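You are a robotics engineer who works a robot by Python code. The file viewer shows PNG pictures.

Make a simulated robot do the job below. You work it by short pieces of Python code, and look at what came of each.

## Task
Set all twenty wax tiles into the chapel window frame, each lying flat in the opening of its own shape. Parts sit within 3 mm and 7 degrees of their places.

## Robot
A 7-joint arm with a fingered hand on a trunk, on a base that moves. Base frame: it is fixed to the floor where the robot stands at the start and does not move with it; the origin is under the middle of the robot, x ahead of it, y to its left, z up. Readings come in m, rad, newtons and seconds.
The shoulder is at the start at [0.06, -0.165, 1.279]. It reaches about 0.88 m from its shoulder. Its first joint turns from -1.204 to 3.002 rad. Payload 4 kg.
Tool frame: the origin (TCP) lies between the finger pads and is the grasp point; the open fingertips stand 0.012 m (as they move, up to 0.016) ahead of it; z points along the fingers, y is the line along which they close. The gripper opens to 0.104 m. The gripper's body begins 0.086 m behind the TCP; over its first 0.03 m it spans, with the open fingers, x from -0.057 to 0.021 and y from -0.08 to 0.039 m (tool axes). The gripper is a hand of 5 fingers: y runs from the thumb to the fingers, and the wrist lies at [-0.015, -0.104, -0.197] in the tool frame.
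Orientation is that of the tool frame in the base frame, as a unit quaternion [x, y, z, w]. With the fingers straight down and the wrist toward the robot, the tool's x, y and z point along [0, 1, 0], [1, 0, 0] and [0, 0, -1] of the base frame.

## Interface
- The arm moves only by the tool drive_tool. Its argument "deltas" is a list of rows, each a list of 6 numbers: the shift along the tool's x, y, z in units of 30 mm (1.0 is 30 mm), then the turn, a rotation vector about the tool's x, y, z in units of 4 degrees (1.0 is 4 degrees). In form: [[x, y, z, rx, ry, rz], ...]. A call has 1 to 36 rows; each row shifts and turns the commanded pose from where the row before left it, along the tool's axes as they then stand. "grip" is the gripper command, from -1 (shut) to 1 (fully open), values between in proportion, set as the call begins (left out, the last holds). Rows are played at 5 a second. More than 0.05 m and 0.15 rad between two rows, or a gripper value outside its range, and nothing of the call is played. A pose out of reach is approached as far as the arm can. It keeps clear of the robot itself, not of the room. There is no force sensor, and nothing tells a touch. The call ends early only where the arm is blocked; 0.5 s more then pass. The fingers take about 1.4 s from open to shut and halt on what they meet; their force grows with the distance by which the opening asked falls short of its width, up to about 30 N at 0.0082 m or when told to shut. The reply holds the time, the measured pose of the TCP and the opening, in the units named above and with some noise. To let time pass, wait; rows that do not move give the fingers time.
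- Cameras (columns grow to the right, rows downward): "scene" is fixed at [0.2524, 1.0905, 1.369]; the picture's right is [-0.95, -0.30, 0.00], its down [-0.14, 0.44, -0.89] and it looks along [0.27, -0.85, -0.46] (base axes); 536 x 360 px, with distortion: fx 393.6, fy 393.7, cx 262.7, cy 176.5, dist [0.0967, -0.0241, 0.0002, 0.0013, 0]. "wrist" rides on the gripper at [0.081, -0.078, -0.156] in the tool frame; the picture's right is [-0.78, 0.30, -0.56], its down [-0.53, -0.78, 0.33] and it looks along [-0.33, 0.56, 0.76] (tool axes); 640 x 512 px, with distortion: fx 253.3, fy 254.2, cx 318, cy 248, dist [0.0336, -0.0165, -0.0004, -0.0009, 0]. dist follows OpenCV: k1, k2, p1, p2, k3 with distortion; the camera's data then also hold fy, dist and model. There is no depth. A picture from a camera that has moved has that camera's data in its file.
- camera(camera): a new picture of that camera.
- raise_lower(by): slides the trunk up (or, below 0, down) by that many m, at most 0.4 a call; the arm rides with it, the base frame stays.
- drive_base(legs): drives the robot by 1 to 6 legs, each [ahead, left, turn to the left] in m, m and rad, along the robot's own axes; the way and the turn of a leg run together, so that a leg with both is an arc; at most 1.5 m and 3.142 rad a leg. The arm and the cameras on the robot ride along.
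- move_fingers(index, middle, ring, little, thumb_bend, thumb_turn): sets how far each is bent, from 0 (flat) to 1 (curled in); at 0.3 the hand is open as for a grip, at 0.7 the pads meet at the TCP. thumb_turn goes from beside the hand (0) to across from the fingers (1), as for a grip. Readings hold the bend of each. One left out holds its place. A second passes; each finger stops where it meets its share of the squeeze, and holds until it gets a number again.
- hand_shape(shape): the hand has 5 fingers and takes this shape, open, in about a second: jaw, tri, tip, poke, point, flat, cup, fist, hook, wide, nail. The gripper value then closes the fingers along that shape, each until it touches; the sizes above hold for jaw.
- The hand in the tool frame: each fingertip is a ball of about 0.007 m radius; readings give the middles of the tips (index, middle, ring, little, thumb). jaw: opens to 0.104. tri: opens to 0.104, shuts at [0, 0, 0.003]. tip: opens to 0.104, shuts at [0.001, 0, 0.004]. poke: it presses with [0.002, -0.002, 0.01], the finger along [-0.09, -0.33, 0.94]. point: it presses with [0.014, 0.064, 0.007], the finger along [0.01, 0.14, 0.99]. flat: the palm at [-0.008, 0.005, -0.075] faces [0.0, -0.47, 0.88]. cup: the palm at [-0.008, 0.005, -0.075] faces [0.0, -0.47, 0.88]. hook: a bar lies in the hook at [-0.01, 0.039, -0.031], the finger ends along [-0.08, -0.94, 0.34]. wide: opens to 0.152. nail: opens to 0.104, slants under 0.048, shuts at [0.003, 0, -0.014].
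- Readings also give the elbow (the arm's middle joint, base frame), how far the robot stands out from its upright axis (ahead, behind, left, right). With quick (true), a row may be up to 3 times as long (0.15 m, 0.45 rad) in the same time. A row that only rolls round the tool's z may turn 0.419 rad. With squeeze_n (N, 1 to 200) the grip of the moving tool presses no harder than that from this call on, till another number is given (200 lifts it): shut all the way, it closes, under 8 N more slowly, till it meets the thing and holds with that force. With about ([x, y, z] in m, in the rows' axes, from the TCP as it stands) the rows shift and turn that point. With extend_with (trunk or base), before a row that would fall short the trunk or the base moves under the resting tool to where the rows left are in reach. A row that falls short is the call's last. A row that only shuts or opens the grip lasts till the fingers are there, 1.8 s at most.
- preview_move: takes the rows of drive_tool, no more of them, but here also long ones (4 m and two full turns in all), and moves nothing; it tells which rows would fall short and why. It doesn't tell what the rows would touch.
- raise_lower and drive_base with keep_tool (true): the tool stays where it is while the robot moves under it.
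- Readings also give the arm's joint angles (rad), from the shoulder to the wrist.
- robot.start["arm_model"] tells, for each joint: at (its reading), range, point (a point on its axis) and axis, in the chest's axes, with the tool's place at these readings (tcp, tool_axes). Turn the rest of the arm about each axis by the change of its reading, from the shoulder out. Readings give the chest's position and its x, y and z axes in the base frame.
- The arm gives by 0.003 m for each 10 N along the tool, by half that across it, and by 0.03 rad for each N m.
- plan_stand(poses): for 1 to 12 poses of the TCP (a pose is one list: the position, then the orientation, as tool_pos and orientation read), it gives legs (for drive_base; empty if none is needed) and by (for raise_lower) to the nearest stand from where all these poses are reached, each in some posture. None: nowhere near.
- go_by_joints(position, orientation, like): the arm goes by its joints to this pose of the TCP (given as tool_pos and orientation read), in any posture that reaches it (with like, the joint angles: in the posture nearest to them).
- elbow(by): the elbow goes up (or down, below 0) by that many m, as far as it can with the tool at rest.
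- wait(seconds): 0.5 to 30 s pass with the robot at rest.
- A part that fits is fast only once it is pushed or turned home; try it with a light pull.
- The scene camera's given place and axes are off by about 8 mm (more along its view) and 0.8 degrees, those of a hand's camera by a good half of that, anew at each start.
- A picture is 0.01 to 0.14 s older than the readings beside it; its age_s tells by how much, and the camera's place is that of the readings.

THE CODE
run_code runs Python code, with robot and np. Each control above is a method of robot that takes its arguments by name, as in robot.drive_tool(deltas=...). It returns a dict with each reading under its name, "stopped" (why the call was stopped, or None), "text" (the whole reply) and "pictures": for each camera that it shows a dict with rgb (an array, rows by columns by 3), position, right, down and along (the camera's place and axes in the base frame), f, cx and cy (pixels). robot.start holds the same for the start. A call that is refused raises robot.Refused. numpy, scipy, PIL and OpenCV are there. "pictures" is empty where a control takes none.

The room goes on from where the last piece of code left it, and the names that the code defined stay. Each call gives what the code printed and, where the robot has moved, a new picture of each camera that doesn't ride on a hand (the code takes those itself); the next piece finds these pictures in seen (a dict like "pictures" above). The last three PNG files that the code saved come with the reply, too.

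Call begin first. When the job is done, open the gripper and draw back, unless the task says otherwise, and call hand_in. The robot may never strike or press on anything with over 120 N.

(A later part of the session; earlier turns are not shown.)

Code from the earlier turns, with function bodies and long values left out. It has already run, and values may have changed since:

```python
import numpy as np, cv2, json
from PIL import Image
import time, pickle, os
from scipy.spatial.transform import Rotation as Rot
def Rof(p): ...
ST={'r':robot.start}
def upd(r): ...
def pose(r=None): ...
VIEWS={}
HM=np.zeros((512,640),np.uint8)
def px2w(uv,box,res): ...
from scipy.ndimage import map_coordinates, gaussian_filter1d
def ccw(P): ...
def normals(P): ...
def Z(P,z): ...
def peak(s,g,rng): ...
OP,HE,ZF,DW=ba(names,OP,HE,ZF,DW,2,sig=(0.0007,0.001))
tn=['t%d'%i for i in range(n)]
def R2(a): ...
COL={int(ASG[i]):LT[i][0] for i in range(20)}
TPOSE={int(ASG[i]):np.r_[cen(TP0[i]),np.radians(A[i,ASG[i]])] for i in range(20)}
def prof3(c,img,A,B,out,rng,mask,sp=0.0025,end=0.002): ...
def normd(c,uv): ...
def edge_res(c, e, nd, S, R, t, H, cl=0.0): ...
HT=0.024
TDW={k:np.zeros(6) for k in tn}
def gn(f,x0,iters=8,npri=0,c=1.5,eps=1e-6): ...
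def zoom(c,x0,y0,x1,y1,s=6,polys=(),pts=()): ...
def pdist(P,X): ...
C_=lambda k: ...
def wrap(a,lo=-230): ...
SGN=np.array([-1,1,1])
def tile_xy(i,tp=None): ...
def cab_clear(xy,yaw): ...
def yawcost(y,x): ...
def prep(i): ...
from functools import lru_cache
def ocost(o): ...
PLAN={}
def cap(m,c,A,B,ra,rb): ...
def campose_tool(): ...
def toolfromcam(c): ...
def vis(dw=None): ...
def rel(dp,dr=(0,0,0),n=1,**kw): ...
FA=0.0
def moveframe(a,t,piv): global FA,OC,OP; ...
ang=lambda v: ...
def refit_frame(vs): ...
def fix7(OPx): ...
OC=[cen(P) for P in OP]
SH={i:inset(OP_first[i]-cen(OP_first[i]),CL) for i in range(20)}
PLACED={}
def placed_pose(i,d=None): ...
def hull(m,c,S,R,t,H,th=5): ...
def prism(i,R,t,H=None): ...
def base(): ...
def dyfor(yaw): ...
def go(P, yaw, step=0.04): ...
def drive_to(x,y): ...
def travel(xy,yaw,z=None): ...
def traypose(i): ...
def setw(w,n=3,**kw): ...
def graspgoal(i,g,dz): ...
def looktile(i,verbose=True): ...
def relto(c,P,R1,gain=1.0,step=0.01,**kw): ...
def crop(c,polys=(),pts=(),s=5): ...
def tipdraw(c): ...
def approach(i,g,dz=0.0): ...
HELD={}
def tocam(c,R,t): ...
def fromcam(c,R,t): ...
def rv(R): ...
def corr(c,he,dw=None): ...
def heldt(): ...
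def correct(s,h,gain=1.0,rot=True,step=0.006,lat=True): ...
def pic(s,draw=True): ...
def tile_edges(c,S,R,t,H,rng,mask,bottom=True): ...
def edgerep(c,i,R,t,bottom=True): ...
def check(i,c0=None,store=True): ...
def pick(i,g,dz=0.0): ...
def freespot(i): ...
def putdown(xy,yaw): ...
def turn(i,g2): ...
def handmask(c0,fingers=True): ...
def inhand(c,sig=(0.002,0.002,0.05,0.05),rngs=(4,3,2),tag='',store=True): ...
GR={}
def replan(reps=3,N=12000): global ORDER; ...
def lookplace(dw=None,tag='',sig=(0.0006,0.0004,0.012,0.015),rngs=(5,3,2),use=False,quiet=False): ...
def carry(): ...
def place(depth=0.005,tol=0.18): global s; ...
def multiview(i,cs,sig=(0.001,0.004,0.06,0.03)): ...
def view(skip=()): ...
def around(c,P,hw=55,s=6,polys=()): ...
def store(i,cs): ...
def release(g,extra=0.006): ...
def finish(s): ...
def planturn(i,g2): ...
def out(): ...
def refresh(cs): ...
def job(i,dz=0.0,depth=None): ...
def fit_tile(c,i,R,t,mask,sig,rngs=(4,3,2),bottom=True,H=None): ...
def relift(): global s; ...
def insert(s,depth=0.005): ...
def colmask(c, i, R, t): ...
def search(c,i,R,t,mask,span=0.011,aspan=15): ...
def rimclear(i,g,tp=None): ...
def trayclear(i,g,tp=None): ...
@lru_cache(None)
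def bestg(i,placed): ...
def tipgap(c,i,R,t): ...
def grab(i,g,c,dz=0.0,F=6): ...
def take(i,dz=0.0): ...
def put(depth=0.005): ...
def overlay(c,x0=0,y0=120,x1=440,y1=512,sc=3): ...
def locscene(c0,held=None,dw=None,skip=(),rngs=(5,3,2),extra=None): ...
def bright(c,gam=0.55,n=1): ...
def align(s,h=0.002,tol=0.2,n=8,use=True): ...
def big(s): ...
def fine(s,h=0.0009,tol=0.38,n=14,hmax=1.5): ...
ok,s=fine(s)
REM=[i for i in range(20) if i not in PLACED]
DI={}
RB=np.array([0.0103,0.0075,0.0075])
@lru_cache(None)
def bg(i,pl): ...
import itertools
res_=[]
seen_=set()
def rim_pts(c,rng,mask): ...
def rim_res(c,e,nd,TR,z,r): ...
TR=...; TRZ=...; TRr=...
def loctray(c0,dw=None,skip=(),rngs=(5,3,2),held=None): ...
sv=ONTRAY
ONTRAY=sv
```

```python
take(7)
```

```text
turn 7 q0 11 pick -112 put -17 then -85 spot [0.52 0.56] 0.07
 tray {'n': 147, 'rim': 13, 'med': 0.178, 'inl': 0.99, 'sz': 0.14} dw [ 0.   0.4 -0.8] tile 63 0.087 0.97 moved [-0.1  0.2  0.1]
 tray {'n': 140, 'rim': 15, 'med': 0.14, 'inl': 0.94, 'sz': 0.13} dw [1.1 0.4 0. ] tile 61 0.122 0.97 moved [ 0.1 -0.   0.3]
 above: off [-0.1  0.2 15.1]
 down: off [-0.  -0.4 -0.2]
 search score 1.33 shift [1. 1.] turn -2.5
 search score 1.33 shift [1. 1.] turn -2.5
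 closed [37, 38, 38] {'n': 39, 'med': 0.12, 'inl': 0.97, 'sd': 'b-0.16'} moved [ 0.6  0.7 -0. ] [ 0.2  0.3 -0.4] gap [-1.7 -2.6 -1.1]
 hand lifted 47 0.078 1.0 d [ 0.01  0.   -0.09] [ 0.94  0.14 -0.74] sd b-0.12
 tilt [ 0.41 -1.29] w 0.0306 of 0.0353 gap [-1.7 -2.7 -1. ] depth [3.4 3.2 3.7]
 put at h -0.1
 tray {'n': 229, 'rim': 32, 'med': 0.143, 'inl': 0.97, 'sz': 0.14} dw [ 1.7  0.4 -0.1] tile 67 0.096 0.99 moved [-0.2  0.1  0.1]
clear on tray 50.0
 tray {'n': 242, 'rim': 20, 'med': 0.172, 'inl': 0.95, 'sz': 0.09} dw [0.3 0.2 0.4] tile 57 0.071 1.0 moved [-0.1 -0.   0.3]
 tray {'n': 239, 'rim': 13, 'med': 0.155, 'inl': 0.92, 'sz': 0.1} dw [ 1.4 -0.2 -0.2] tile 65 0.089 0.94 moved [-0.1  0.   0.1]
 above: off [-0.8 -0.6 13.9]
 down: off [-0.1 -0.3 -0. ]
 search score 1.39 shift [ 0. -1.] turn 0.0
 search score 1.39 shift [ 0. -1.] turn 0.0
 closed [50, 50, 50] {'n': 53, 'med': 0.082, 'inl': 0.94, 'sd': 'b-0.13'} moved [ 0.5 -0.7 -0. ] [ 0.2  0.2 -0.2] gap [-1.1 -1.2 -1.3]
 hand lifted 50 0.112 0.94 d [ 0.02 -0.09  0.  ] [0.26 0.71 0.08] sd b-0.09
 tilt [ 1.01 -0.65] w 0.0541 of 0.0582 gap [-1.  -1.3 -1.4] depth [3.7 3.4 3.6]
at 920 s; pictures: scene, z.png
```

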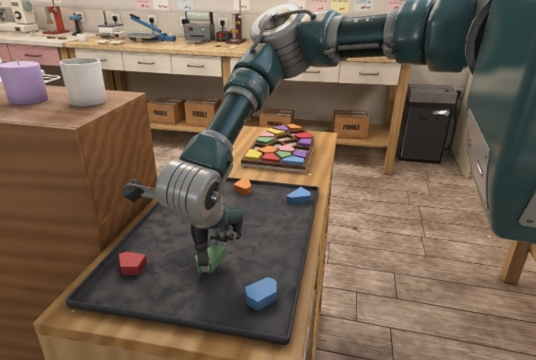

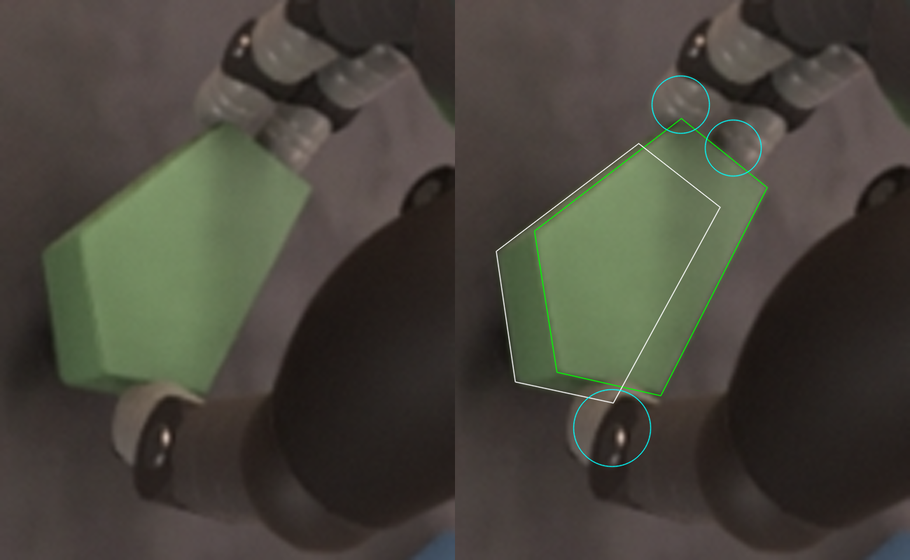

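```python
put();os.replace('z.png','z0.png')
if 7 in PLACED: take(15)
```

```text
high fr 448/0.97 tile 52/0.98 slip [-0.1 -0.2 -0.2] [-0.5 -0.2 -0.5] | err [-1.53  0.96 22.7 ] rot [ 1.2  0.6 -0.1] clr -1.10
 12mm* fr 450/0.96 tile 52/1.0 slip [-0.1 -0.2 -0.1] [ 0.1  0.5 -0.9] | err [-1.14  0.14 12.24] rot [ 0.3  0.3 -0.9] clr -0.70
 al0* fr 431/0.94 tile 48/0.92 slip [-0.5  0.4 -0.1] [ 0.2 -0.1  1. ] | err [0.3  0.09 2.65] rot [0.2 0.1 1.1] clr 0.13
 al1 fr 441/0.94 tile 51/0.76 slip [ 0.5 -0.1  0.1] [-0.9 -0.8 -0.6] | err [ 0.11 -0.56  2.06] rot [-0.3  0.   0.5] clr -0.15
 al2 fr 444/0.96 tile 51/0.86 slip [ 0.4 -0.  -0.1] [-0.7 -0.2 -0.4] | err [ 0.13 -0.69  1.38] rot [-0.  -0.4  0.1] clr -0.06
 al3 fr 456/0.92 tile 49/0.84 slip [ 0.4 -0.  -0.1] [-0.6 -0.2 -0.5] | err [-0.35 -0.07  1.77] rot [-0.  -0.4  0.1] clr 0.33
 in fr 454/0.94 tile 38/0.97 slip [ 0.  -0.1 -0.7] [-0.4  0.4 -0.2] | err [ 0.    0.93 -0.82] rot [-0.  -0.4  0.1] clr -0.20
 in fr 423/0.95 tile 38/1.0 slip [ 0.  -0.  -0.7] [-0.4  0.3 -0.2] | err [ 0.24  0.32 -5.74] rot [-0.  -0.4  0. ] clr 0.25
 check 7 free [ 0.47  0.   -0.2 ] [-0.3 -0.2  0.1] 70 1.0 flat [ 0.58 -0.01] 0.13 70 1.0
tile 7 SEATED placed 15
clear on tray 37.0
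 tray {'n': 194, 'rim': 38, 'med': 0.086, 'inl': 0.99, 'sz': 0.16} dw [-0.2 -1.1 -0.4] tile 82 0.1 1.0 moved [0. 0. 0.]
 tray {'n': 194, 'rim': 37, 'med': 0.095, 'inl': 0.97, 'sz': 0.15} dw [ 1.  -0.4  0.3] tile 83 0.077 0.93 moved [-0.1  0.  -0.2]
 above: off [-0.4 -0.8 14.6]
 down: off [ 0.1 -0.3  0.2]
 search score 1.49 shift [-2. -1.] turn 0.0
 search score 1.49 shift [-2. -1.] turn 0.0
 closed [45, 45, 45] {'n': 52, 'med': 0.115, 'inl': 0.87, 'sd': 'b-0.07'} moved [-1.4  0.2  0. ] [ 0.1  0.1 -1.1] gap [-1.8 -1.5 -0.9]
 hand lifted 52 0.126 0.88 d [ 0.11 -0.29  0.12] [1.57 1.6  0.11] sd b0.02
 tilt [ 1.81 -1.61] w 0.0432 of 0.0479 gap [-1.7 -1.5 -1. ] depth [4.  3.5 3. ]
at 958 s; pictures: scene, z0.png, z.png
```

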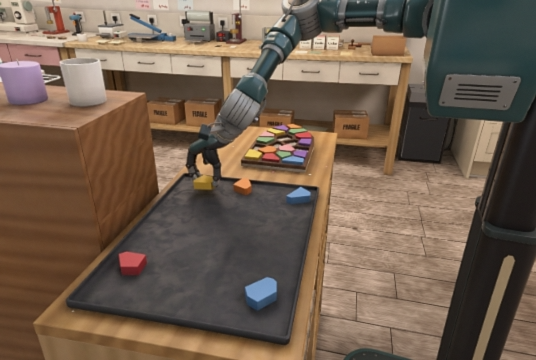

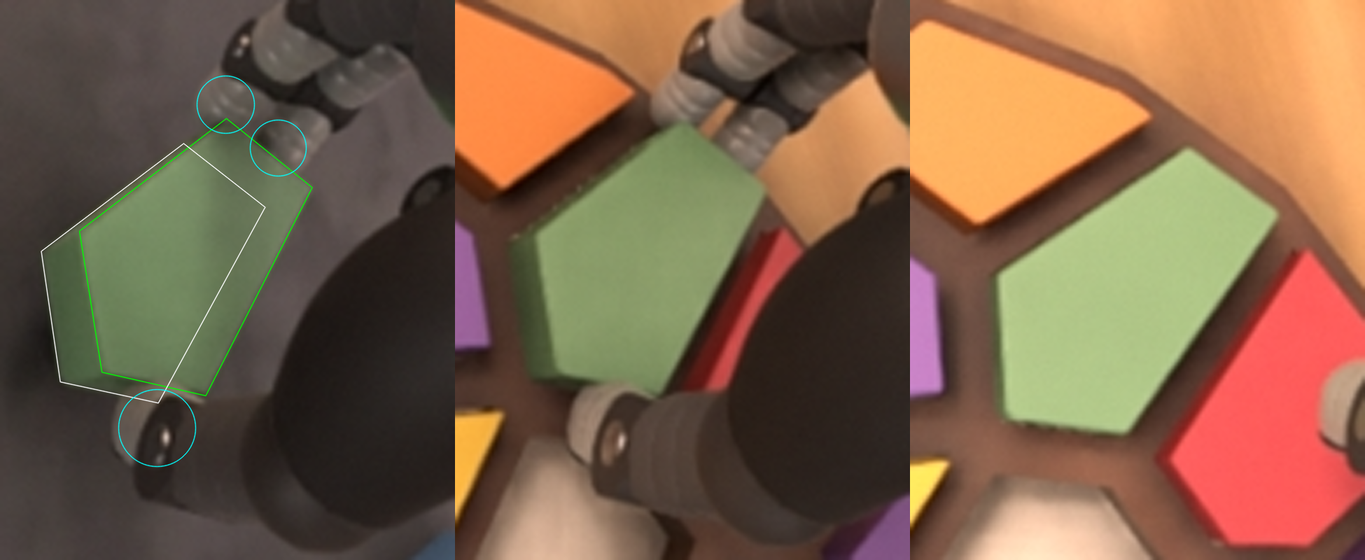

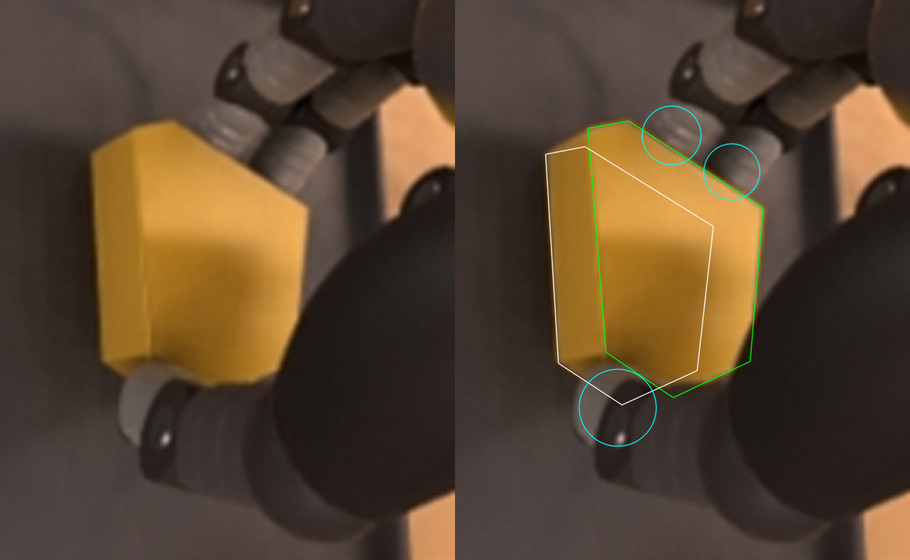

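```python
put();os.replace('z.png','z0.png')
if 15 in PLACED: take(1,dz=0.0018)
```

```text
high* fr 691/0.96 tile 55/0.87 slip [ 0.3 -0.1 -0.4] [1.  1.8 0.4] | err [ 1.85  2.12 20.91] rot [ 1.  -0.2  0.5] clr -2.13
 12mm fr 686/0.95 tile 56/0.88 slip [-0.1  0.  -0.2] [ 0.   0.1 -0. ] | err [ 0.22 -0.56 12.36] rot [ 0.   0.1 -0.1] clr 0.12
 al0 fr 708/0.95 tile 47/1.0 slip [-0.1  0.1 -0.1] [-0.2 -0.2  0. ] | err [-0.38 -0.    1.49] rot [ 0.   0.1 -0. ] clr 0.34
 in fr 709/0.93 tile 37/1.0 slip [0.  0.1 0.2] [ 0.2 -0.7 -0. ] | err [ 0.34 -0.2  -2.06] rot [ 0.   0.1 -0. ] clr 0.24
 in fr 694/0.93 tile 37/1.0 slip [0.  0.1 0.2] [ 0.6 -0.4 -0.1] | err [ 0.52 -0.37 -5.  ] rot [ 0.   0.1 -0. ] clr 0.02
 check 15 free [ 0.17 -0.07 -0.19] [-0.1 -0.6  0.6] 109 1.0 flat [ 0.24 -0.06] 0.56 109 1.0
tile 15 SEATED placed 16
turn 1 q0 11 pick -119 put -64 then -64 spot [0.52 0.33] 0.07
 tray {'n': 194, 'rim': 57, 'med': 0.122, 'inl': 0.95, 'sz': 0.11} dw [ 0.5 -0.8  0.4] tile 87 0.062 0.99 moved [ 0.1  0.1 -0. ]
 tray {'n': 176, 'rim': 54, 'med': 0.129, 'inl': 0.91, 'sz': 0.11} dw [0.  0.3 0.9] tile 77 0.062 0.96 moved [0.1 0.  0.1]
 above: off [ 0.7 -0.1 13.6]
 down: off [0.8 0.8 0.2]
 search score 1.87 shift [0. 1.] turn 2.5
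 search score 1.87 shift [0. 1.] turn 2.5
 closed [56, 55, 55] {'n': 56, 'med': 0.062, 'inl': 1.0, 'sd': 'b0.03'} moved [0.3 1.9 0. ] [0.  0.1 2.3] gap [-1.1 -2.4 -2.3]
 hand lifted 55 0.106 0.96 d [ 0.06 -0.05  0.  ] [ 0.86  0.43 -0.7 ] sd b0.04
 tilt [ 0.53 -0.82] w 0.0551 of 0.0598 gap [-1.  -2.6 -1.7] depth [2.6 3.4 3.6]
 put at h 0.3
 tray {'n': 165, 'rim': 66, 'med': 0.127, 'inl': 0.73, 'sz': 0.13} dw [ 1.1 -0.4 -0.4] tile 79 0.044 1.0 moved [-1.3 -0.6 -4.5]
clear on tray 27.3
 tray {'n': 226, 'rim': 72, 'med': 0.095, 'inl': 0.99, 'sz': 0.13} dw [ 0.2 -0.2 -0.4] tile 86 0.057 0.98 moved [-0.  -0.1 -0.1]
 tray {'n': 213, 'rim': 61, 'med': 0.106, 'inl': 0.96, 'sz': 0.14} dw [-0.1  0.5 -0.5] tile 91 0.059 0.98 moved [ 0. -0.  0.]
 above: off [-0.  -0.  12.4]
 down: off [ 0.9  0.7 -0.4]
 search score 1.65 shift [-1.  2.] turn 0.0
 search score 1.65 shift [-1.  2.] turn 0.0
 closed [68, 68, 68] {'n': 73, 'med': 0.091, 'inl': 0.93, 'sd': 'b-0.16'} moved [-0.7  1.4 -0. ] [0.2 0.1 1.3] gap [-1.4 -0.8 -2.3]
 hand lifted 73 0.092 0.92 d [ 0.15 -0.13 -0.02] [ 0.56  1.17 -0.39] sd b-0.11
 tilt [ 1.34 -0.71] w 0.0522 of 0.0565 gap [-1.1 -1.  -2.4] depth [2.1 1.6 2.1]
at 1015 s; pictures: scene, z0.png, z.png
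```

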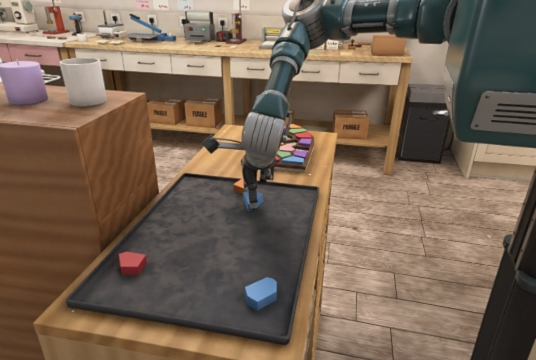

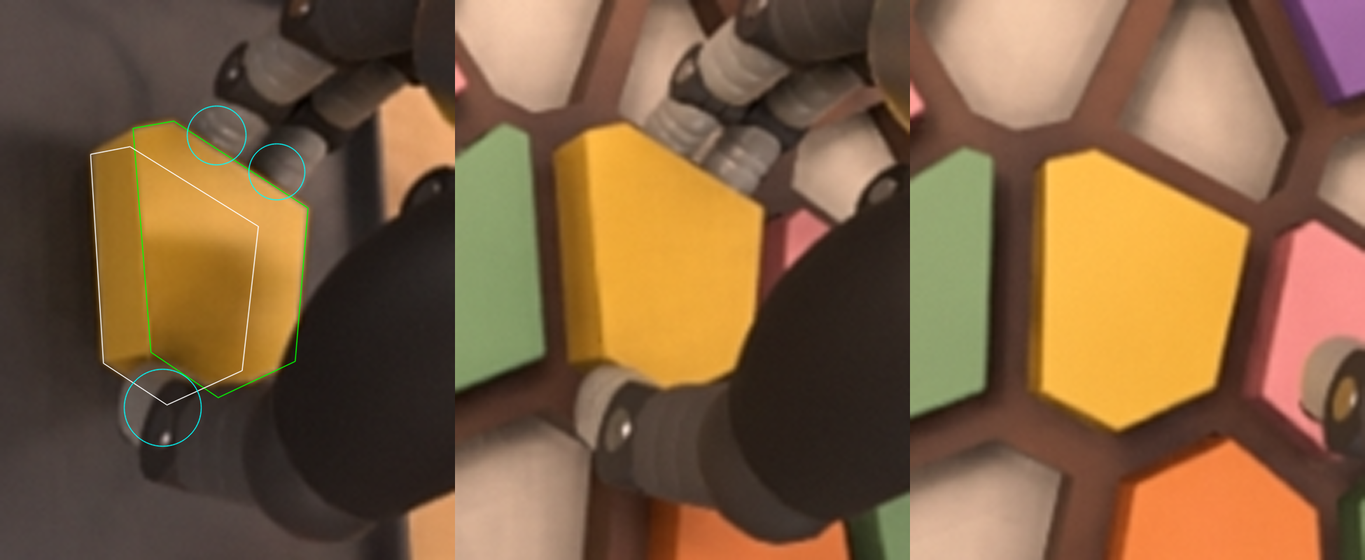

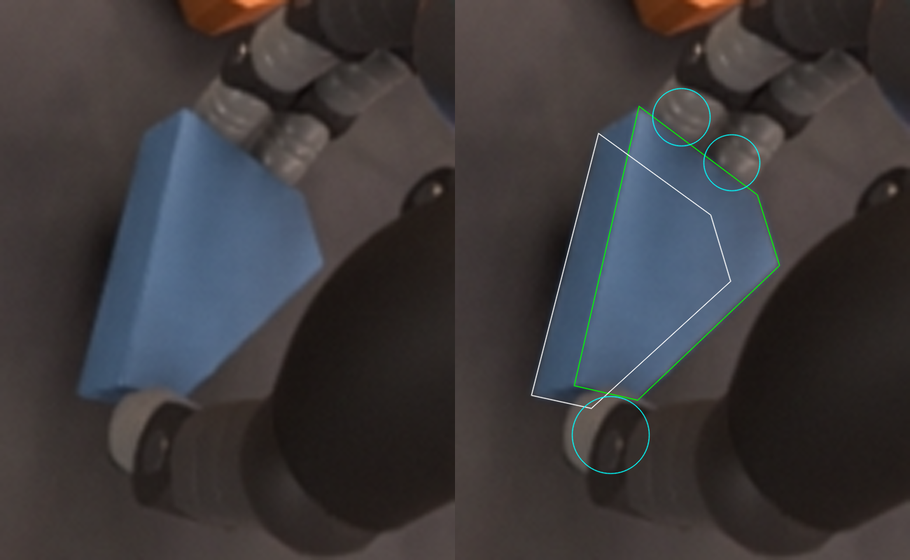

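```python
def soften(s,F=2.5):
    upd(robot.drive_tool(deltas=[[0]*6]*6,grip=-1,squeeze_n=F))
    s=lookplace(s['dw'],tag='soft');R,t,inf=inhand(s['c'],(0.0007,0.0002,0.02,0.03),(3,2),tag='soft');print(ST['r']['grip_width'],np.round(tipgap(s['c'],HELD['i'],R,t),1).tolist())
    return lookplace(s['dw'],tag='soft')
s=soften(carry());correct(s,0.005);s=lookplace(s['dw'],tag='5mm',use=True)
ok,s=fine(s,h=0.0013,hmax=1.8);print(ok);big(s)
```

```text
high* fr 619/0.97 tile 73/0.99 slip [ 0.1  0.3 -0.2] [ 0.1 -0.6  0.9] | err [-0.42  2.82 21.43] rot [1.5 0.4 0.8] clr -2.46
 12mm* fr 633/0.93 tile 75/0.97 slip [ 0.3 -0.  -0.2] [ 0.1 -0.2 -0.9] | err [ 0.32 -0.1  11.59] rot [ 0.3 -0.1 -0.6] clr 0.00
 soft fr 635/0.93 tile 74/0.97 slip [-0.2  0.  -0.1] [ 0.1  1.2 -0.3] | err [ 0.36 -0.19 11.64] rot [ 0.3 -0.  -0.6] clr -0.04
 hand soft 72 0.066 0.99 d [-0.2   0.03 -0.04] [ 0.07  1.29 -0.3 ] sd b-0.15
0.0536 [[-1.2, -1.6, -1.2], [1.8, 1.1, 1.4]]
 soft fr 641/0.93 tile 73/0.99 slip [-0.1 -0.  -0.1] [ 0.  0. -0.] | err [-0.27 -0.12 11.61] rot [ 0.3  1.2 -0.9] clr 0.14
 5mm* fr 613/0.93 tile 71/0.99 slip [-0.6  0.   0.1] [0.7 0.  1. ] | err [0.27 0.1  5.38] rot [ 0.4 -0.1  0.8] clr -0.01
 f0 fr 615/0.92 tile 70/0.93 slip [ 0.2 -0.  -0.1] [-0.   0.4 -0.7] | err [ 0.49 -0.51  0.71] rot [-0.  -0.1  0. ] clr 0.19
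 f1 fr 610/0.94 tile 70/0.96 slip [ 0.2  0.  -0.1] [-0.1  0.2 -0.5] | err [ 0.42 -0.75  2.17] rot [-0.  -0.1  0. ] clr -0.03
 f2 fr 604/0.95 tile 71/0.77 slip [0.3 0.  0. ] [-0.1 -0.4 -0.5] | err [-0.32  0.17  1.09] rot [-0.  -0.1  0. ] clr 0.29
 f3 fr 604/0.96 tile 71/0.8 slip [0.3 0.1 0. ] [-0.1 -0.5 -0.5] | err [-0.32  0.16  1.1 ] rot [-0.  -0.1  0. ] clr 0.29
 f4 fr 609/0.95 tile 70/0.9 slip [ 0.2 -0.1 -0.1] [-0.   0.4 -0.6] | err [0.52 0.26 1.45] rot [-0.  -0.1  0. ] clr 0.11
 f5 fr 607/0.95 tile 70/0.9 slip [ 0.2 -0.1 -0.1] [-0.   0.4 -0.6] | err [0.49 0.22 1.42] rot [-0.  -0.1  0. ] clr 0.14
 f6 fr 620/0.92 tile 70/0.91 slip [ 0.3 -0.1 -0.1] [-0.   0.3 -0.5] | err [ 0.13 -0.23  1.06] rot [-0.  -0.1  0. ] clr 0.44
True
at 1033 s; pictures: scene, z.png
```

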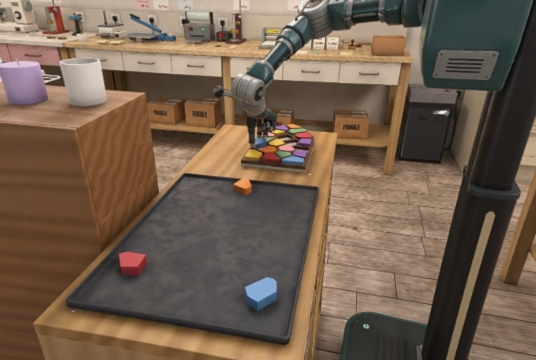

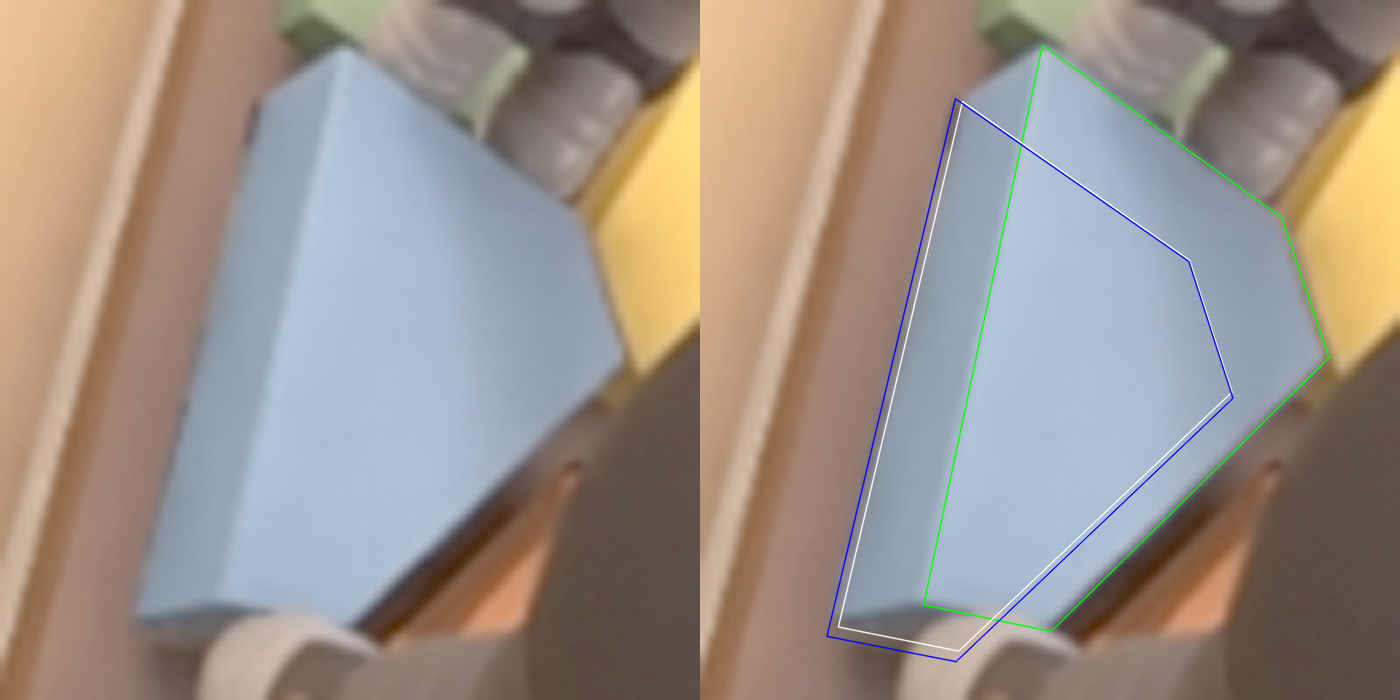

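```python
s=lookplace(s['dw'],tag='last')
if s['clr']>0.3:
    ST['pics']=[]
    if finish(s):refresh(ST['cs'])
    out()
```

```text
last fr 612/0.95 tile 70/0.89 slip [ 0.2 -0.1 -0.1] [-0.   0.3 -0.5] | err [ 0.19 -0.24  1.09] rot [-0.  -0.1  0. ] clr 0.44
 check 1 free [ 0.6  -1.15  6.45] [  1.3 -15.8  -0. ] 119 0.99 flat [ 0.5  -1.09] 3.23 55 0.69
tile 1 DOUBTFUL placed 16
at 1039 s; pictures: scene, z.png
```

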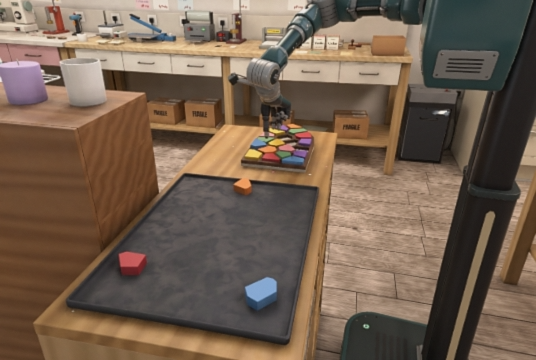

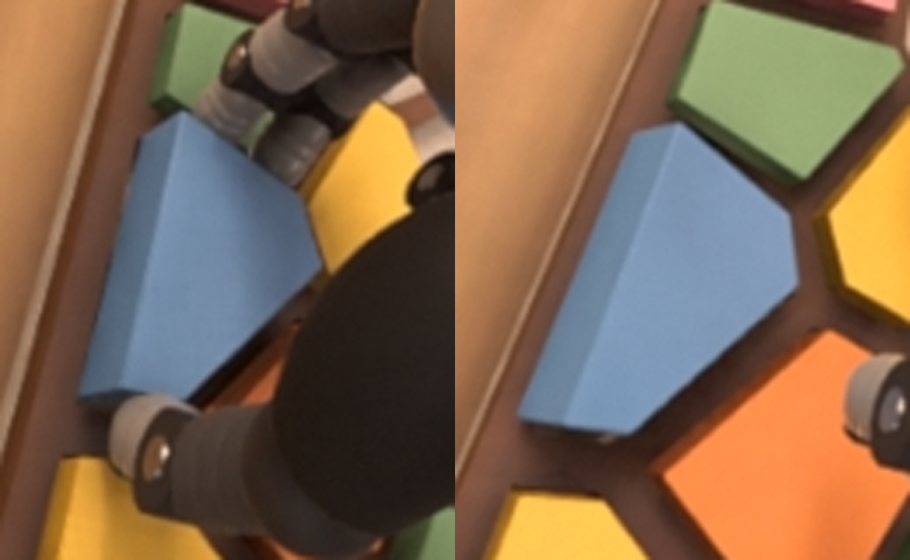

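```python
def freefit(i,cs,x0=None):
    R0,t0=placed_pose(i,np.zeros(3));x=np.zeros(6) if x0 is None else x0.copy();sg=np.array([0.005,0.005,0.008,0.3,0.3,0.1])
    P=lambda x:(Rot.from_rotvec(x[3:]).as_matrix()@R0,t0+x[:3])
    for rng in(3,2,2):
        E=[(c,tile_edges(c,SH[i],*P(x),HT,rng,c['mask'],False)) for c in cs];E=[(c,e,normd(c,e[:,2:4])) for c,e in E if len(e)]
        s=gn(lambda x:np.concatenate([edge_res(c,e,nd,SH[i],*P(x),HT)/0.3 for c,e,nd in E]+[x/sg]),x,iters=3,npri=6);x=s.x
    r=np.abs(s.fun[:-6]*0.3);R,t=P(x);print('fit',np.round(x[:3]*1000,2),np.round(np.degrees(x[3:]),1),len(r),round((r<0.4).mean(),2))
    B=Z(SH[i],-HT)@R.T+t;T=Z(SH[i],0)@R.T+t;N,L=normals(OP[i])
    for k in range(len(B)):
        d=((B[k,:2]-OP[i])*N).sum(1);f=np.clip((ZF-B[k,2])/(T[k,2]-B[k,2]),0,1);m=B[k]+(T[k]-B[k])*f;d2=((m[:2]-OP[i])*N).sum(1)
        print(' v',k,'bottom z %.1f out %.1f (edge %d); at rim level out %.1f (edge %d)'%((B[k,2]-ZF)*1000,d.max()*1000,d.argmax(),d2.max()*1000,d2.argmax()))
    return x,R,t
cs=list(ST['cs']);p,R=pose()
go([p[0],p[1],0.945],-92);go([0.585,-0.02,0.94],-60);cs.append(view((1,)))
go([0.63,-0.02,0.94],-30);cs.append(view((1,)))
x1,R1,t1=freefit(1,cs,np.r_[0.0006,-0.00115,0.00645,np.radians([1.3,-15.8,0])])
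Image.fromarray(np.hstack([around(c,t1,55,5,prism(1,R1,t1)+[(Z(OP[1],ZF),(255,0,0))]) for c in cs[1:]])).save('z.png');print(OP[1],[c['inf'] for c in cs])
```

```text
fit [ 0.56 -1.2   6.28] [  1.4 -15.8   0. ] 214 0.97
 v 0 bottom z -2.5 out -2.2 (edge 4); at rim level out -2.2 (edge 4)
 v 1 bottom z -10.8 out -5.8 (edge 1); at rim level out -3.2 (edge 1)
 v 2 bottom z -8.5 out -1.0 (edge 2); at rim level out -0.4 (edge 2)
 v 3 bottom z 0.9 out 4.5 (edge 3); at rim level out 4.5 (edge 3)
 v 4 bottom z 1.3 out 4.4 (edge 3); at rim level out 4.4 (edge 3)
[[ 0.61672089  0.01949189]
 [ 0.58899043 -0.02096106]
 [ 0.59910865 -0.03530696]
 [ 0.63544913 -0.04104125]
 [ 0.6314913   0.0215875 ]] [{'n': 624, 'med': 0.141, 'inl': 0.94}, {'n': 658, 'med': 0.131, 'inl': 0.94}, {'n': 583, 'med': 0.109, 'inl': 0.95}, {'n': 564, 'med': 0.106, 'inl': 0.97}]
at 1043 s; pictures: scene, z.png
```

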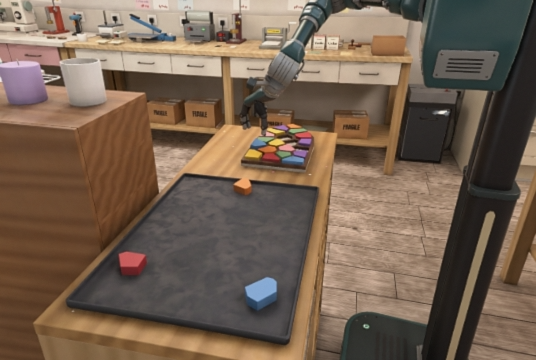

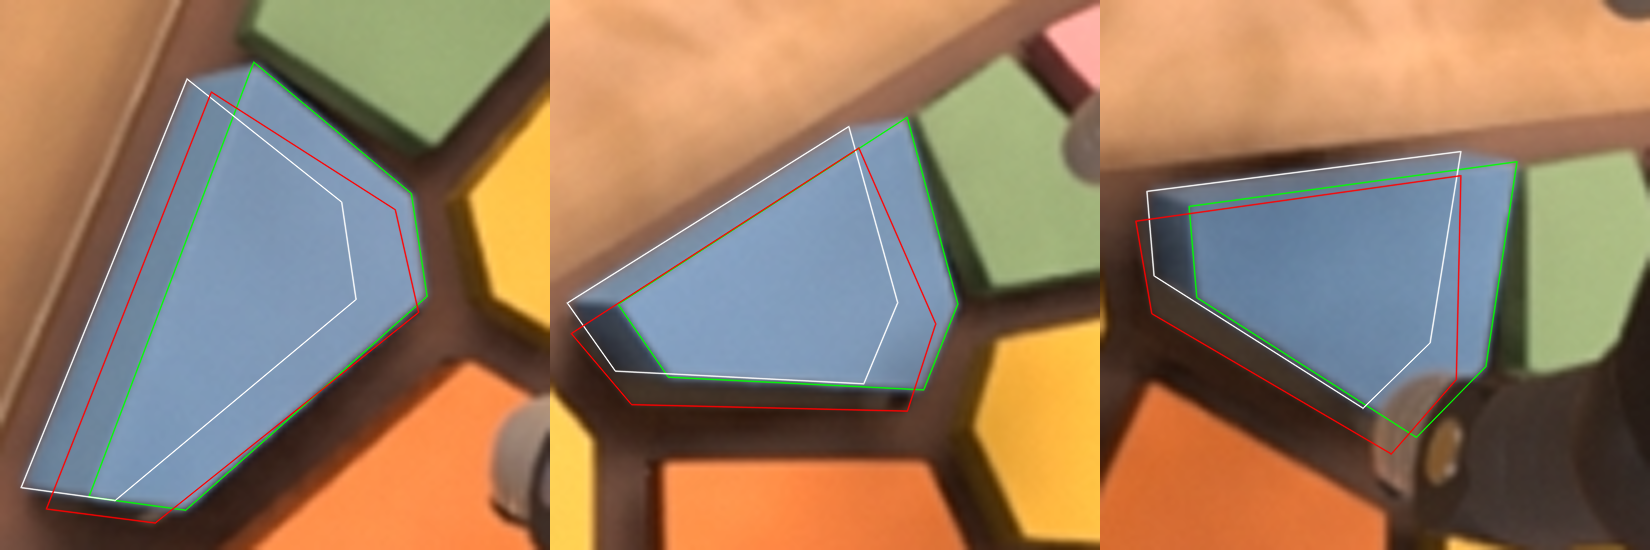

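```python
travel(np.array([0.64,-0.012]),3)
r=upd(robot.hand_shape(shape='poke'));print(r['fingertips'],r['bend'])
c=view((1,));print(c['inf']);Image.fromarray(zoom(c,220,190,440,400,4,(),tipdraw(c))).save('z0.png')
def tipw(c,k=0): p,R=toolfromcam(c);return p+R@np.array(TIP)
TIP=np.mean([robot.wait(seconds=0.5)['fingertips'][0] for k in range(1)]+[r['fingertips'][0]],0)
nrm=normals(OP[1])[0][3];e0=OP[1][3]+(OP[1][4]-OP[1][3])*0.47
def tipto(c,P,step=0.004):
    p,R=toolfromcam(c);relto(c,p+P-tipw(c),R,step=step);c=view((1,));q=tipw(c)
    print(' tip: out %.1f along %.1f height %.1f'%((q[:2]-e0)@nrm*1000,(q[:2]-e0)@[-nrm[1],nrm[0]]*1000,(q[2]-ZF)*1000),c['inf']);return c
c=tipto(c,np.r_[e0+nrm*0.016,ZF+0.035],0.015)
c=tipto(c,np.r_[e0+nrm*0.014,ZF+0.011],0.006)
Image.fromarray(zoom(c,240,225,390,385,5,prism(1,R1,t1),tipdraw(c))).save('z.png')
```

```text
[[0.0026, 0.0023, 0.0044], [-0.0099, -0.0032, -0.0417], [-0.0252, -0.0067, -0.0496], [-0.0379, -0.008, -0.0558], [0.0114, -0.0027, -0.0381]] [0.7, 0.9, 0.92, 0.92, 1.0, 0.93]
{'n': 646, 'med': 0.104, 'inl': 0.89}
 tip: out 15.9 along 0.6 height 35.2 {'n': 552, 'med': 0.129, 'inl': 0.86}
 tip: out 14.8 along -0.0 height 11.4 {'n': 497, 'med': 0.136, 'inl': 0.84}
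at 1055 s; pictures: scene, z0.png, z.png
```

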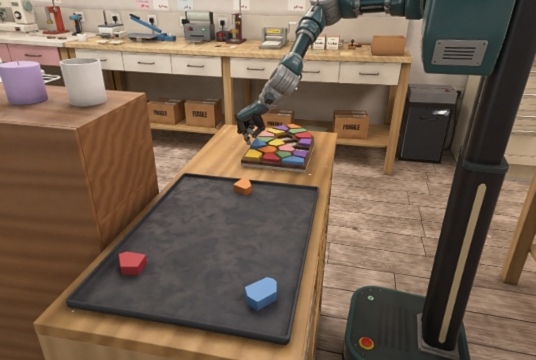

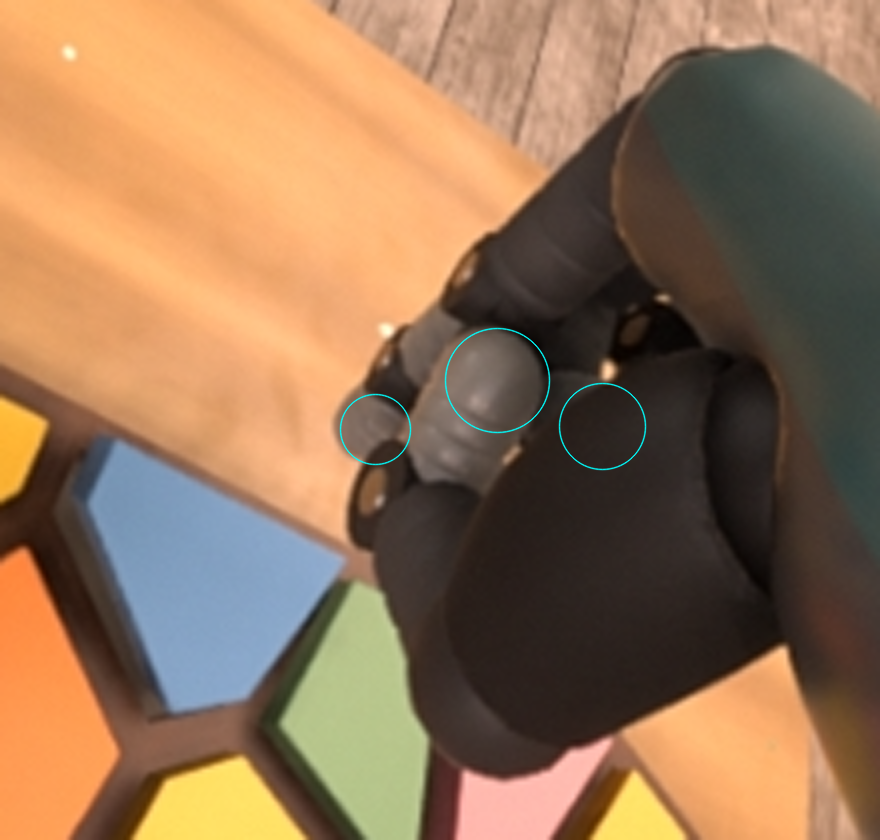

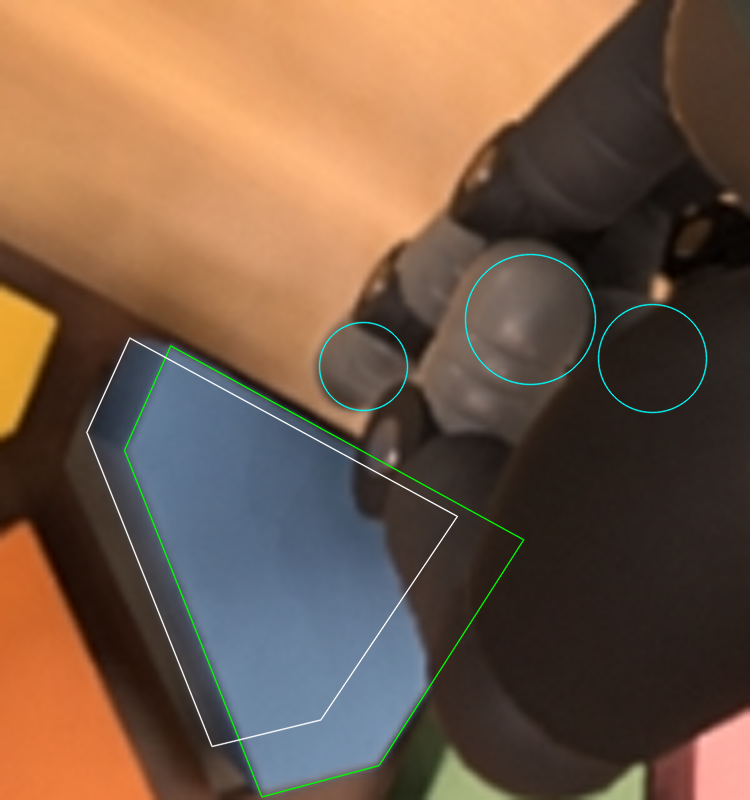

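```python
ims=[]
for o in(0.008,0.006,0.0042):
    c=tipto(c,np.r_[e0+nrm*o,ZF+0.0105],0.0015);ims.append(zoom(c,245,255,375,395,4,prism(1,R1,t1)[:1]))
c=tipto(c,np.r_[e0+nrm*0.012,ZF+0.012],0.003);ims.append(zoom(c,245,255,375,395,4,prism(1,*placed_pose(1,np.zeros(3)))[:1]))
Image.fromarray(np.hstack(ims)).save('z.png')
```

```text
tip: out 7.7 along 0.3 height 10.7 {'n': 515, 'med': 0.159, 'inl': 0.83}
 tip: out 5.8 along -0.4 height 10.0 {'n': 521, 'med': 0.155, 'inl': 0.85}
 tip: out 4.6 along 0.2 height 10.3 {'n': 521, 'med': 0.16, 'inl': 0.85}
 tip: out 11.2 along 0.2 height 11.9 {'n': 515, 'med': 0.155, 'inl': 0.84}
at 1061 s; pictures: scene
```

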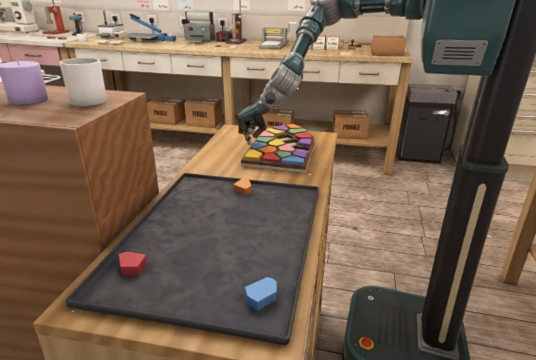

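```python
Image.fromarray(np.hstack(ims)).resize((1560,420)).save('z0.png')
rel((0,0,0.035),n=4)
upd(robot.hand_shape(shape='tri'));setw(0.05)
go([0.63,-0.03,0.935],-10);cs=[view((1,))];go([0.60,-0.03,0.94],-55);cs.append(view((1,)))
xa,Ra,ta=freefit(1,cs,x1);xb,Rb,tb_=freefit(1,cs)
Image.fromarray(np.hstack([around(c,t1,55,6,prism(1,Ra,ta)[:1]+[(Z(OP[1],ZF),(255,0,0))]) for c in cs])).save('z.png')
```

```text
fit [-0.61 -0.2  -0.21] [1.  0.6 0.1] 124 0.98
 v 0 bottom z -10.1 out 0.1 (edge 0); at rim level out -0.1 (edge 0)
 v 1 bottom z -10.5 out 0.1 (edge 0); at rim level out -0.0 (edge 1)
 v 2 bottom z -10.8 out -0.1 (edge 1); at rim level out -0.1 (edge 1)
 v 3 bottom z -11.3 out -0.7 (edge 2); at rim level out -0.5 (edge 2)
 v 4 bottom z -10.2 out -0.4 (edge 4); at rim level out -0.6 (edge 4)
fit [-0.61 -0.2  -0.21] [0.9 0.6 0.1] 123 0.99
 v 0 bottom z -10.1 out 0.1 (edge 0); at rim level out -0.1 (edge 0)
 v 1 bottom z -10.5 out 0.1 (edge 0); at rim level out -0.0 (edge 1)
 v 2 bottom z -10.8 out -0.1 (edge 1); at rim level out -0.1 (edge 1)
 v 3 bottom z -11.2 out -0.7 (edge 2); at rim level out -0.5 (edge 2)
 v 4 bottom z -10.2 out -0.4 (edge 4); at rim level out -0.6 (edge 4)
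at 1069 s; pictures: scene, z0.png, z.png
```

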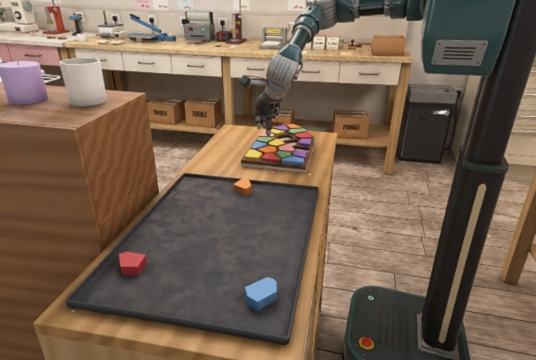

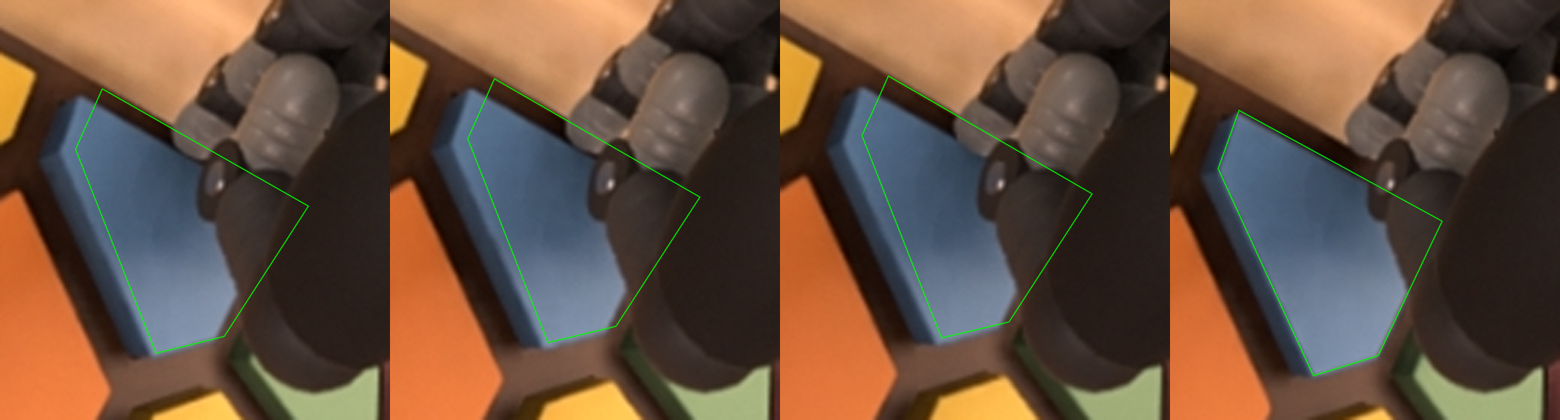

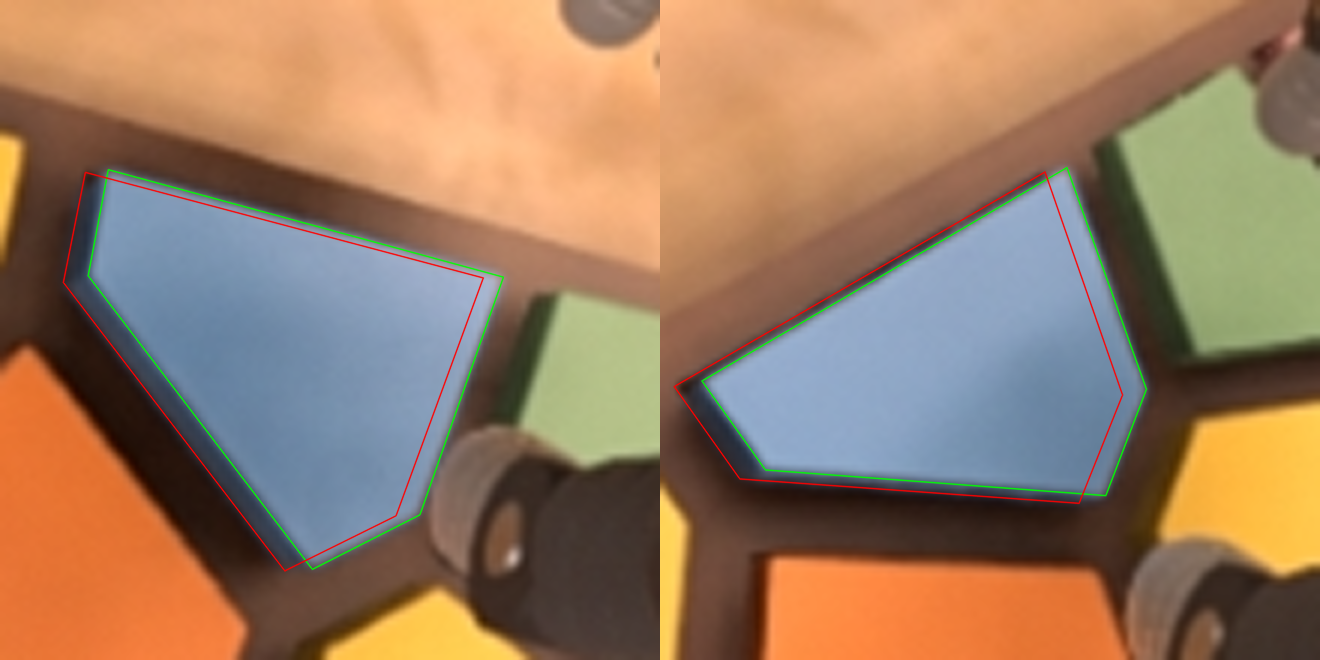

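```python
print(store(1,cs));refresh(cs)
for c in cs:
    dw,inf=locscene(c['raw']);print(inf,np.round(dw*1000,2))
take(16,dz=0.0018)
```

```text
check 1 free [-0.44 -0.31 -0.68] [ 0.2  1.  -0.1] 83 1.0 flat [-0.54 -0.07] 0.0 83 0.99
True
{'n': 734, 'med': 0.104, 'inl': 0.96} [ 0.26 -0.36  0.19  1.07 -0.72 -0.12]
{'n': 602, 'med': 0.098, 'inl': 0.94} [ 0.45 -0.94 -0.5   0.34  0.25 -1.31]
turn 16 q0 12 pick -111 put 4 then -102 spot [0.52 0.6 ] 0.07
 tray {'n': 104, 'rim': 30, 'med': 0.136, 'inl': 0.96, 'sz': 0.26} dw [-0.   0.3 -0.2] tile 74 0.076 0.96 moved [ 0.  -0.1  0.2]
 tray {'n': 124, 'rim': 35, 'med': 0.117, 'inl': 0.96, 'sz': 0.22} dw [ 0.2  0.1 -0.7] tile 90 0.075 0.96 moved [-0.  -0.1  0.1]
 above: off [ 0.2  0.1 15. ]
 down: off [ 0.  -0.4  0.2]
 search score 1.54 shift [0. 1.] turn 0.0
 search score 1.54 shift [0. 1.] turn 0.0
 closed [62, 62, 62] {'n': 67, 'med': 0.091, 'inl': 0.93, 'sd': 'b-0.07'} moved [ 0.3  0.8 -0. ] [ 0.2 -0.1 -0.9] gap [-1.1 -1.5 -1.8]
 hand lifted 65 0.115 0.92 d [-0.13 -0.15  0.08] [ 0.28 -0.97 -0.01] sd b0.04
 tilt [-1.01 -0.49] w 0.0532 of 0.0584 gap [-1.5 -1.5 -1.9] depth [3.2 3.9 2.8]
 put at h 0.4
 tray {'n': 106, 'rim': 17, 'med': 0.127, 'inl': 0.94, 'sz': 0.3} dw [ 0.1  0.1 -0.1] tile 89 0.138 0.96 moved [-0.  -0.   0.7]
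clear on tray 50.0
 tray {'n': 180, 'rim': 24, 'med': 0.134, 'inl': 0.85, 'sz': 0.12} dw [-0.2  1.4 -0.7] tile 73 0.117 0.99 moved [ 0.3 -0.2 -0.3]
 tray {'n': 160, 'rim': 23, 'med': 0.139, 'inl': 0.96, 'sz': 0.12} dw [ 0.5  0.  -0.5] tile 64 0.126 0.94 moved [ 0.1 -0.1  0. ]
 above: off [ 0.2  0.5 14.2]
 down: off [ 0.4  0.  -0.3]
 search score 1.72 shift [0. 1.] turn 0.0
 search score 1.72 shift [0. 1.] turn 0.0
 closed [42, 42, 42] {'n': 46, 'med': 0.115, 'inl': 0.91, 'sd': 'b-0.12'} moved [ 0.3  1.1 -0. ] [ 0.4 -0.2 -0.2] gap [-0.9 -1.7 -2.3]
 hand lifted 47 0.071 0.91 d [-0.06 -0.15 -0.06] [ 0.69 -0.91  0.51] sd b-0.10
 tilt [-0.97 -1.24] w 0.0348 of 0.0395 gap [-0.8 -1.8 -2.1] depth [1.6 1.5 1.6]
at 1119 s; pictures: scene, z.png
```

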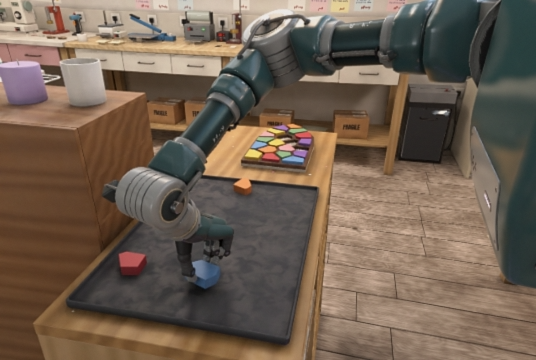

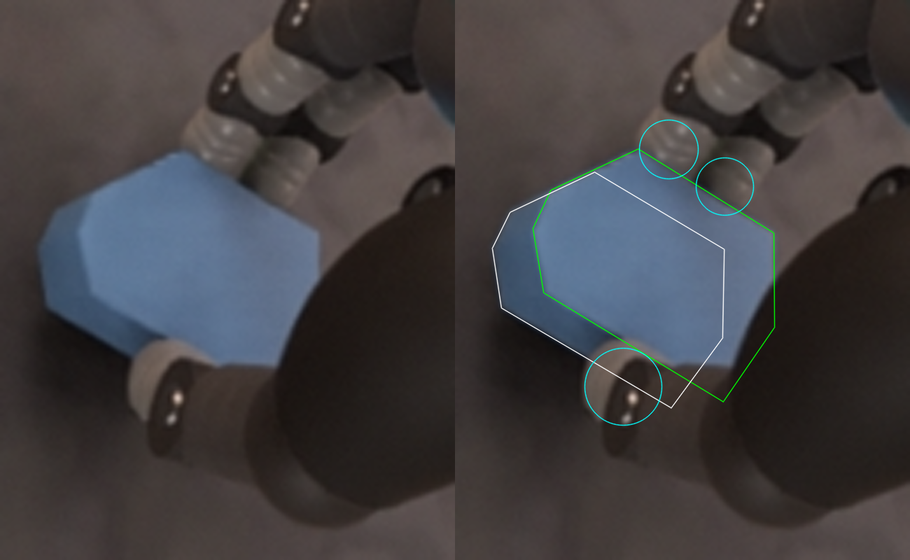

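```python
s=carry();correct(s,0.005);s=lookplace(s['dw'],tag='5mm',use=True)
ok,s=fine(s,h=0.0012,tol=0.3,hmax=2.0)
correct(s,-0.002,rot=False,lat=False,step=0.001);s=lookplace(s['dw'],tag='in',sig=(0.0002,0.003,0.03,0.01));big(s)
```

```text
high fr 583/0.96 tile 45/0.96 slip [-0.1 -0.1 -0.3] [-0.8  0.5 -0.4] | err [-1.12  0.59 21.33] rot [ 1.   0.4 -0.3] clr -0.68
 12mm* fr 571/0.94 tile 47/0.96 slip [-0.4 -0.2 -0.1] [-1.1  0.2  1.4] | err [-0.02 -0.72 11.16] rot [-0.8 -0.1  1.6] clr -0.48
 5mm* fr 571/0.89 tile 46/0.91 slip [ 0.5  0.  -0.2] [ 0.3 -0.  -1.4] | err [ 0.76 -0.34  4.53] rot [-0.   0.1 -1.4] clr -0.54
 f0 fr 564/0.88 tile 47/0.81 slip [-0.2  0.   0.2] [ 0.7  1.  -0.2] | err [-0.12 -0.05  1.55] rot [-0.   0.2  0.1] clr 0.51
 in fr 542/0.90 tile 33/0.97 slip [-0.1 -0.   0.1] [ 0.5  0.7 -0. ] | err [-0.42 -0.72 -1.72] rot [-0.   0.2  0.1] clr -0.19
at 1135 s; pictures: scene, z.png
```

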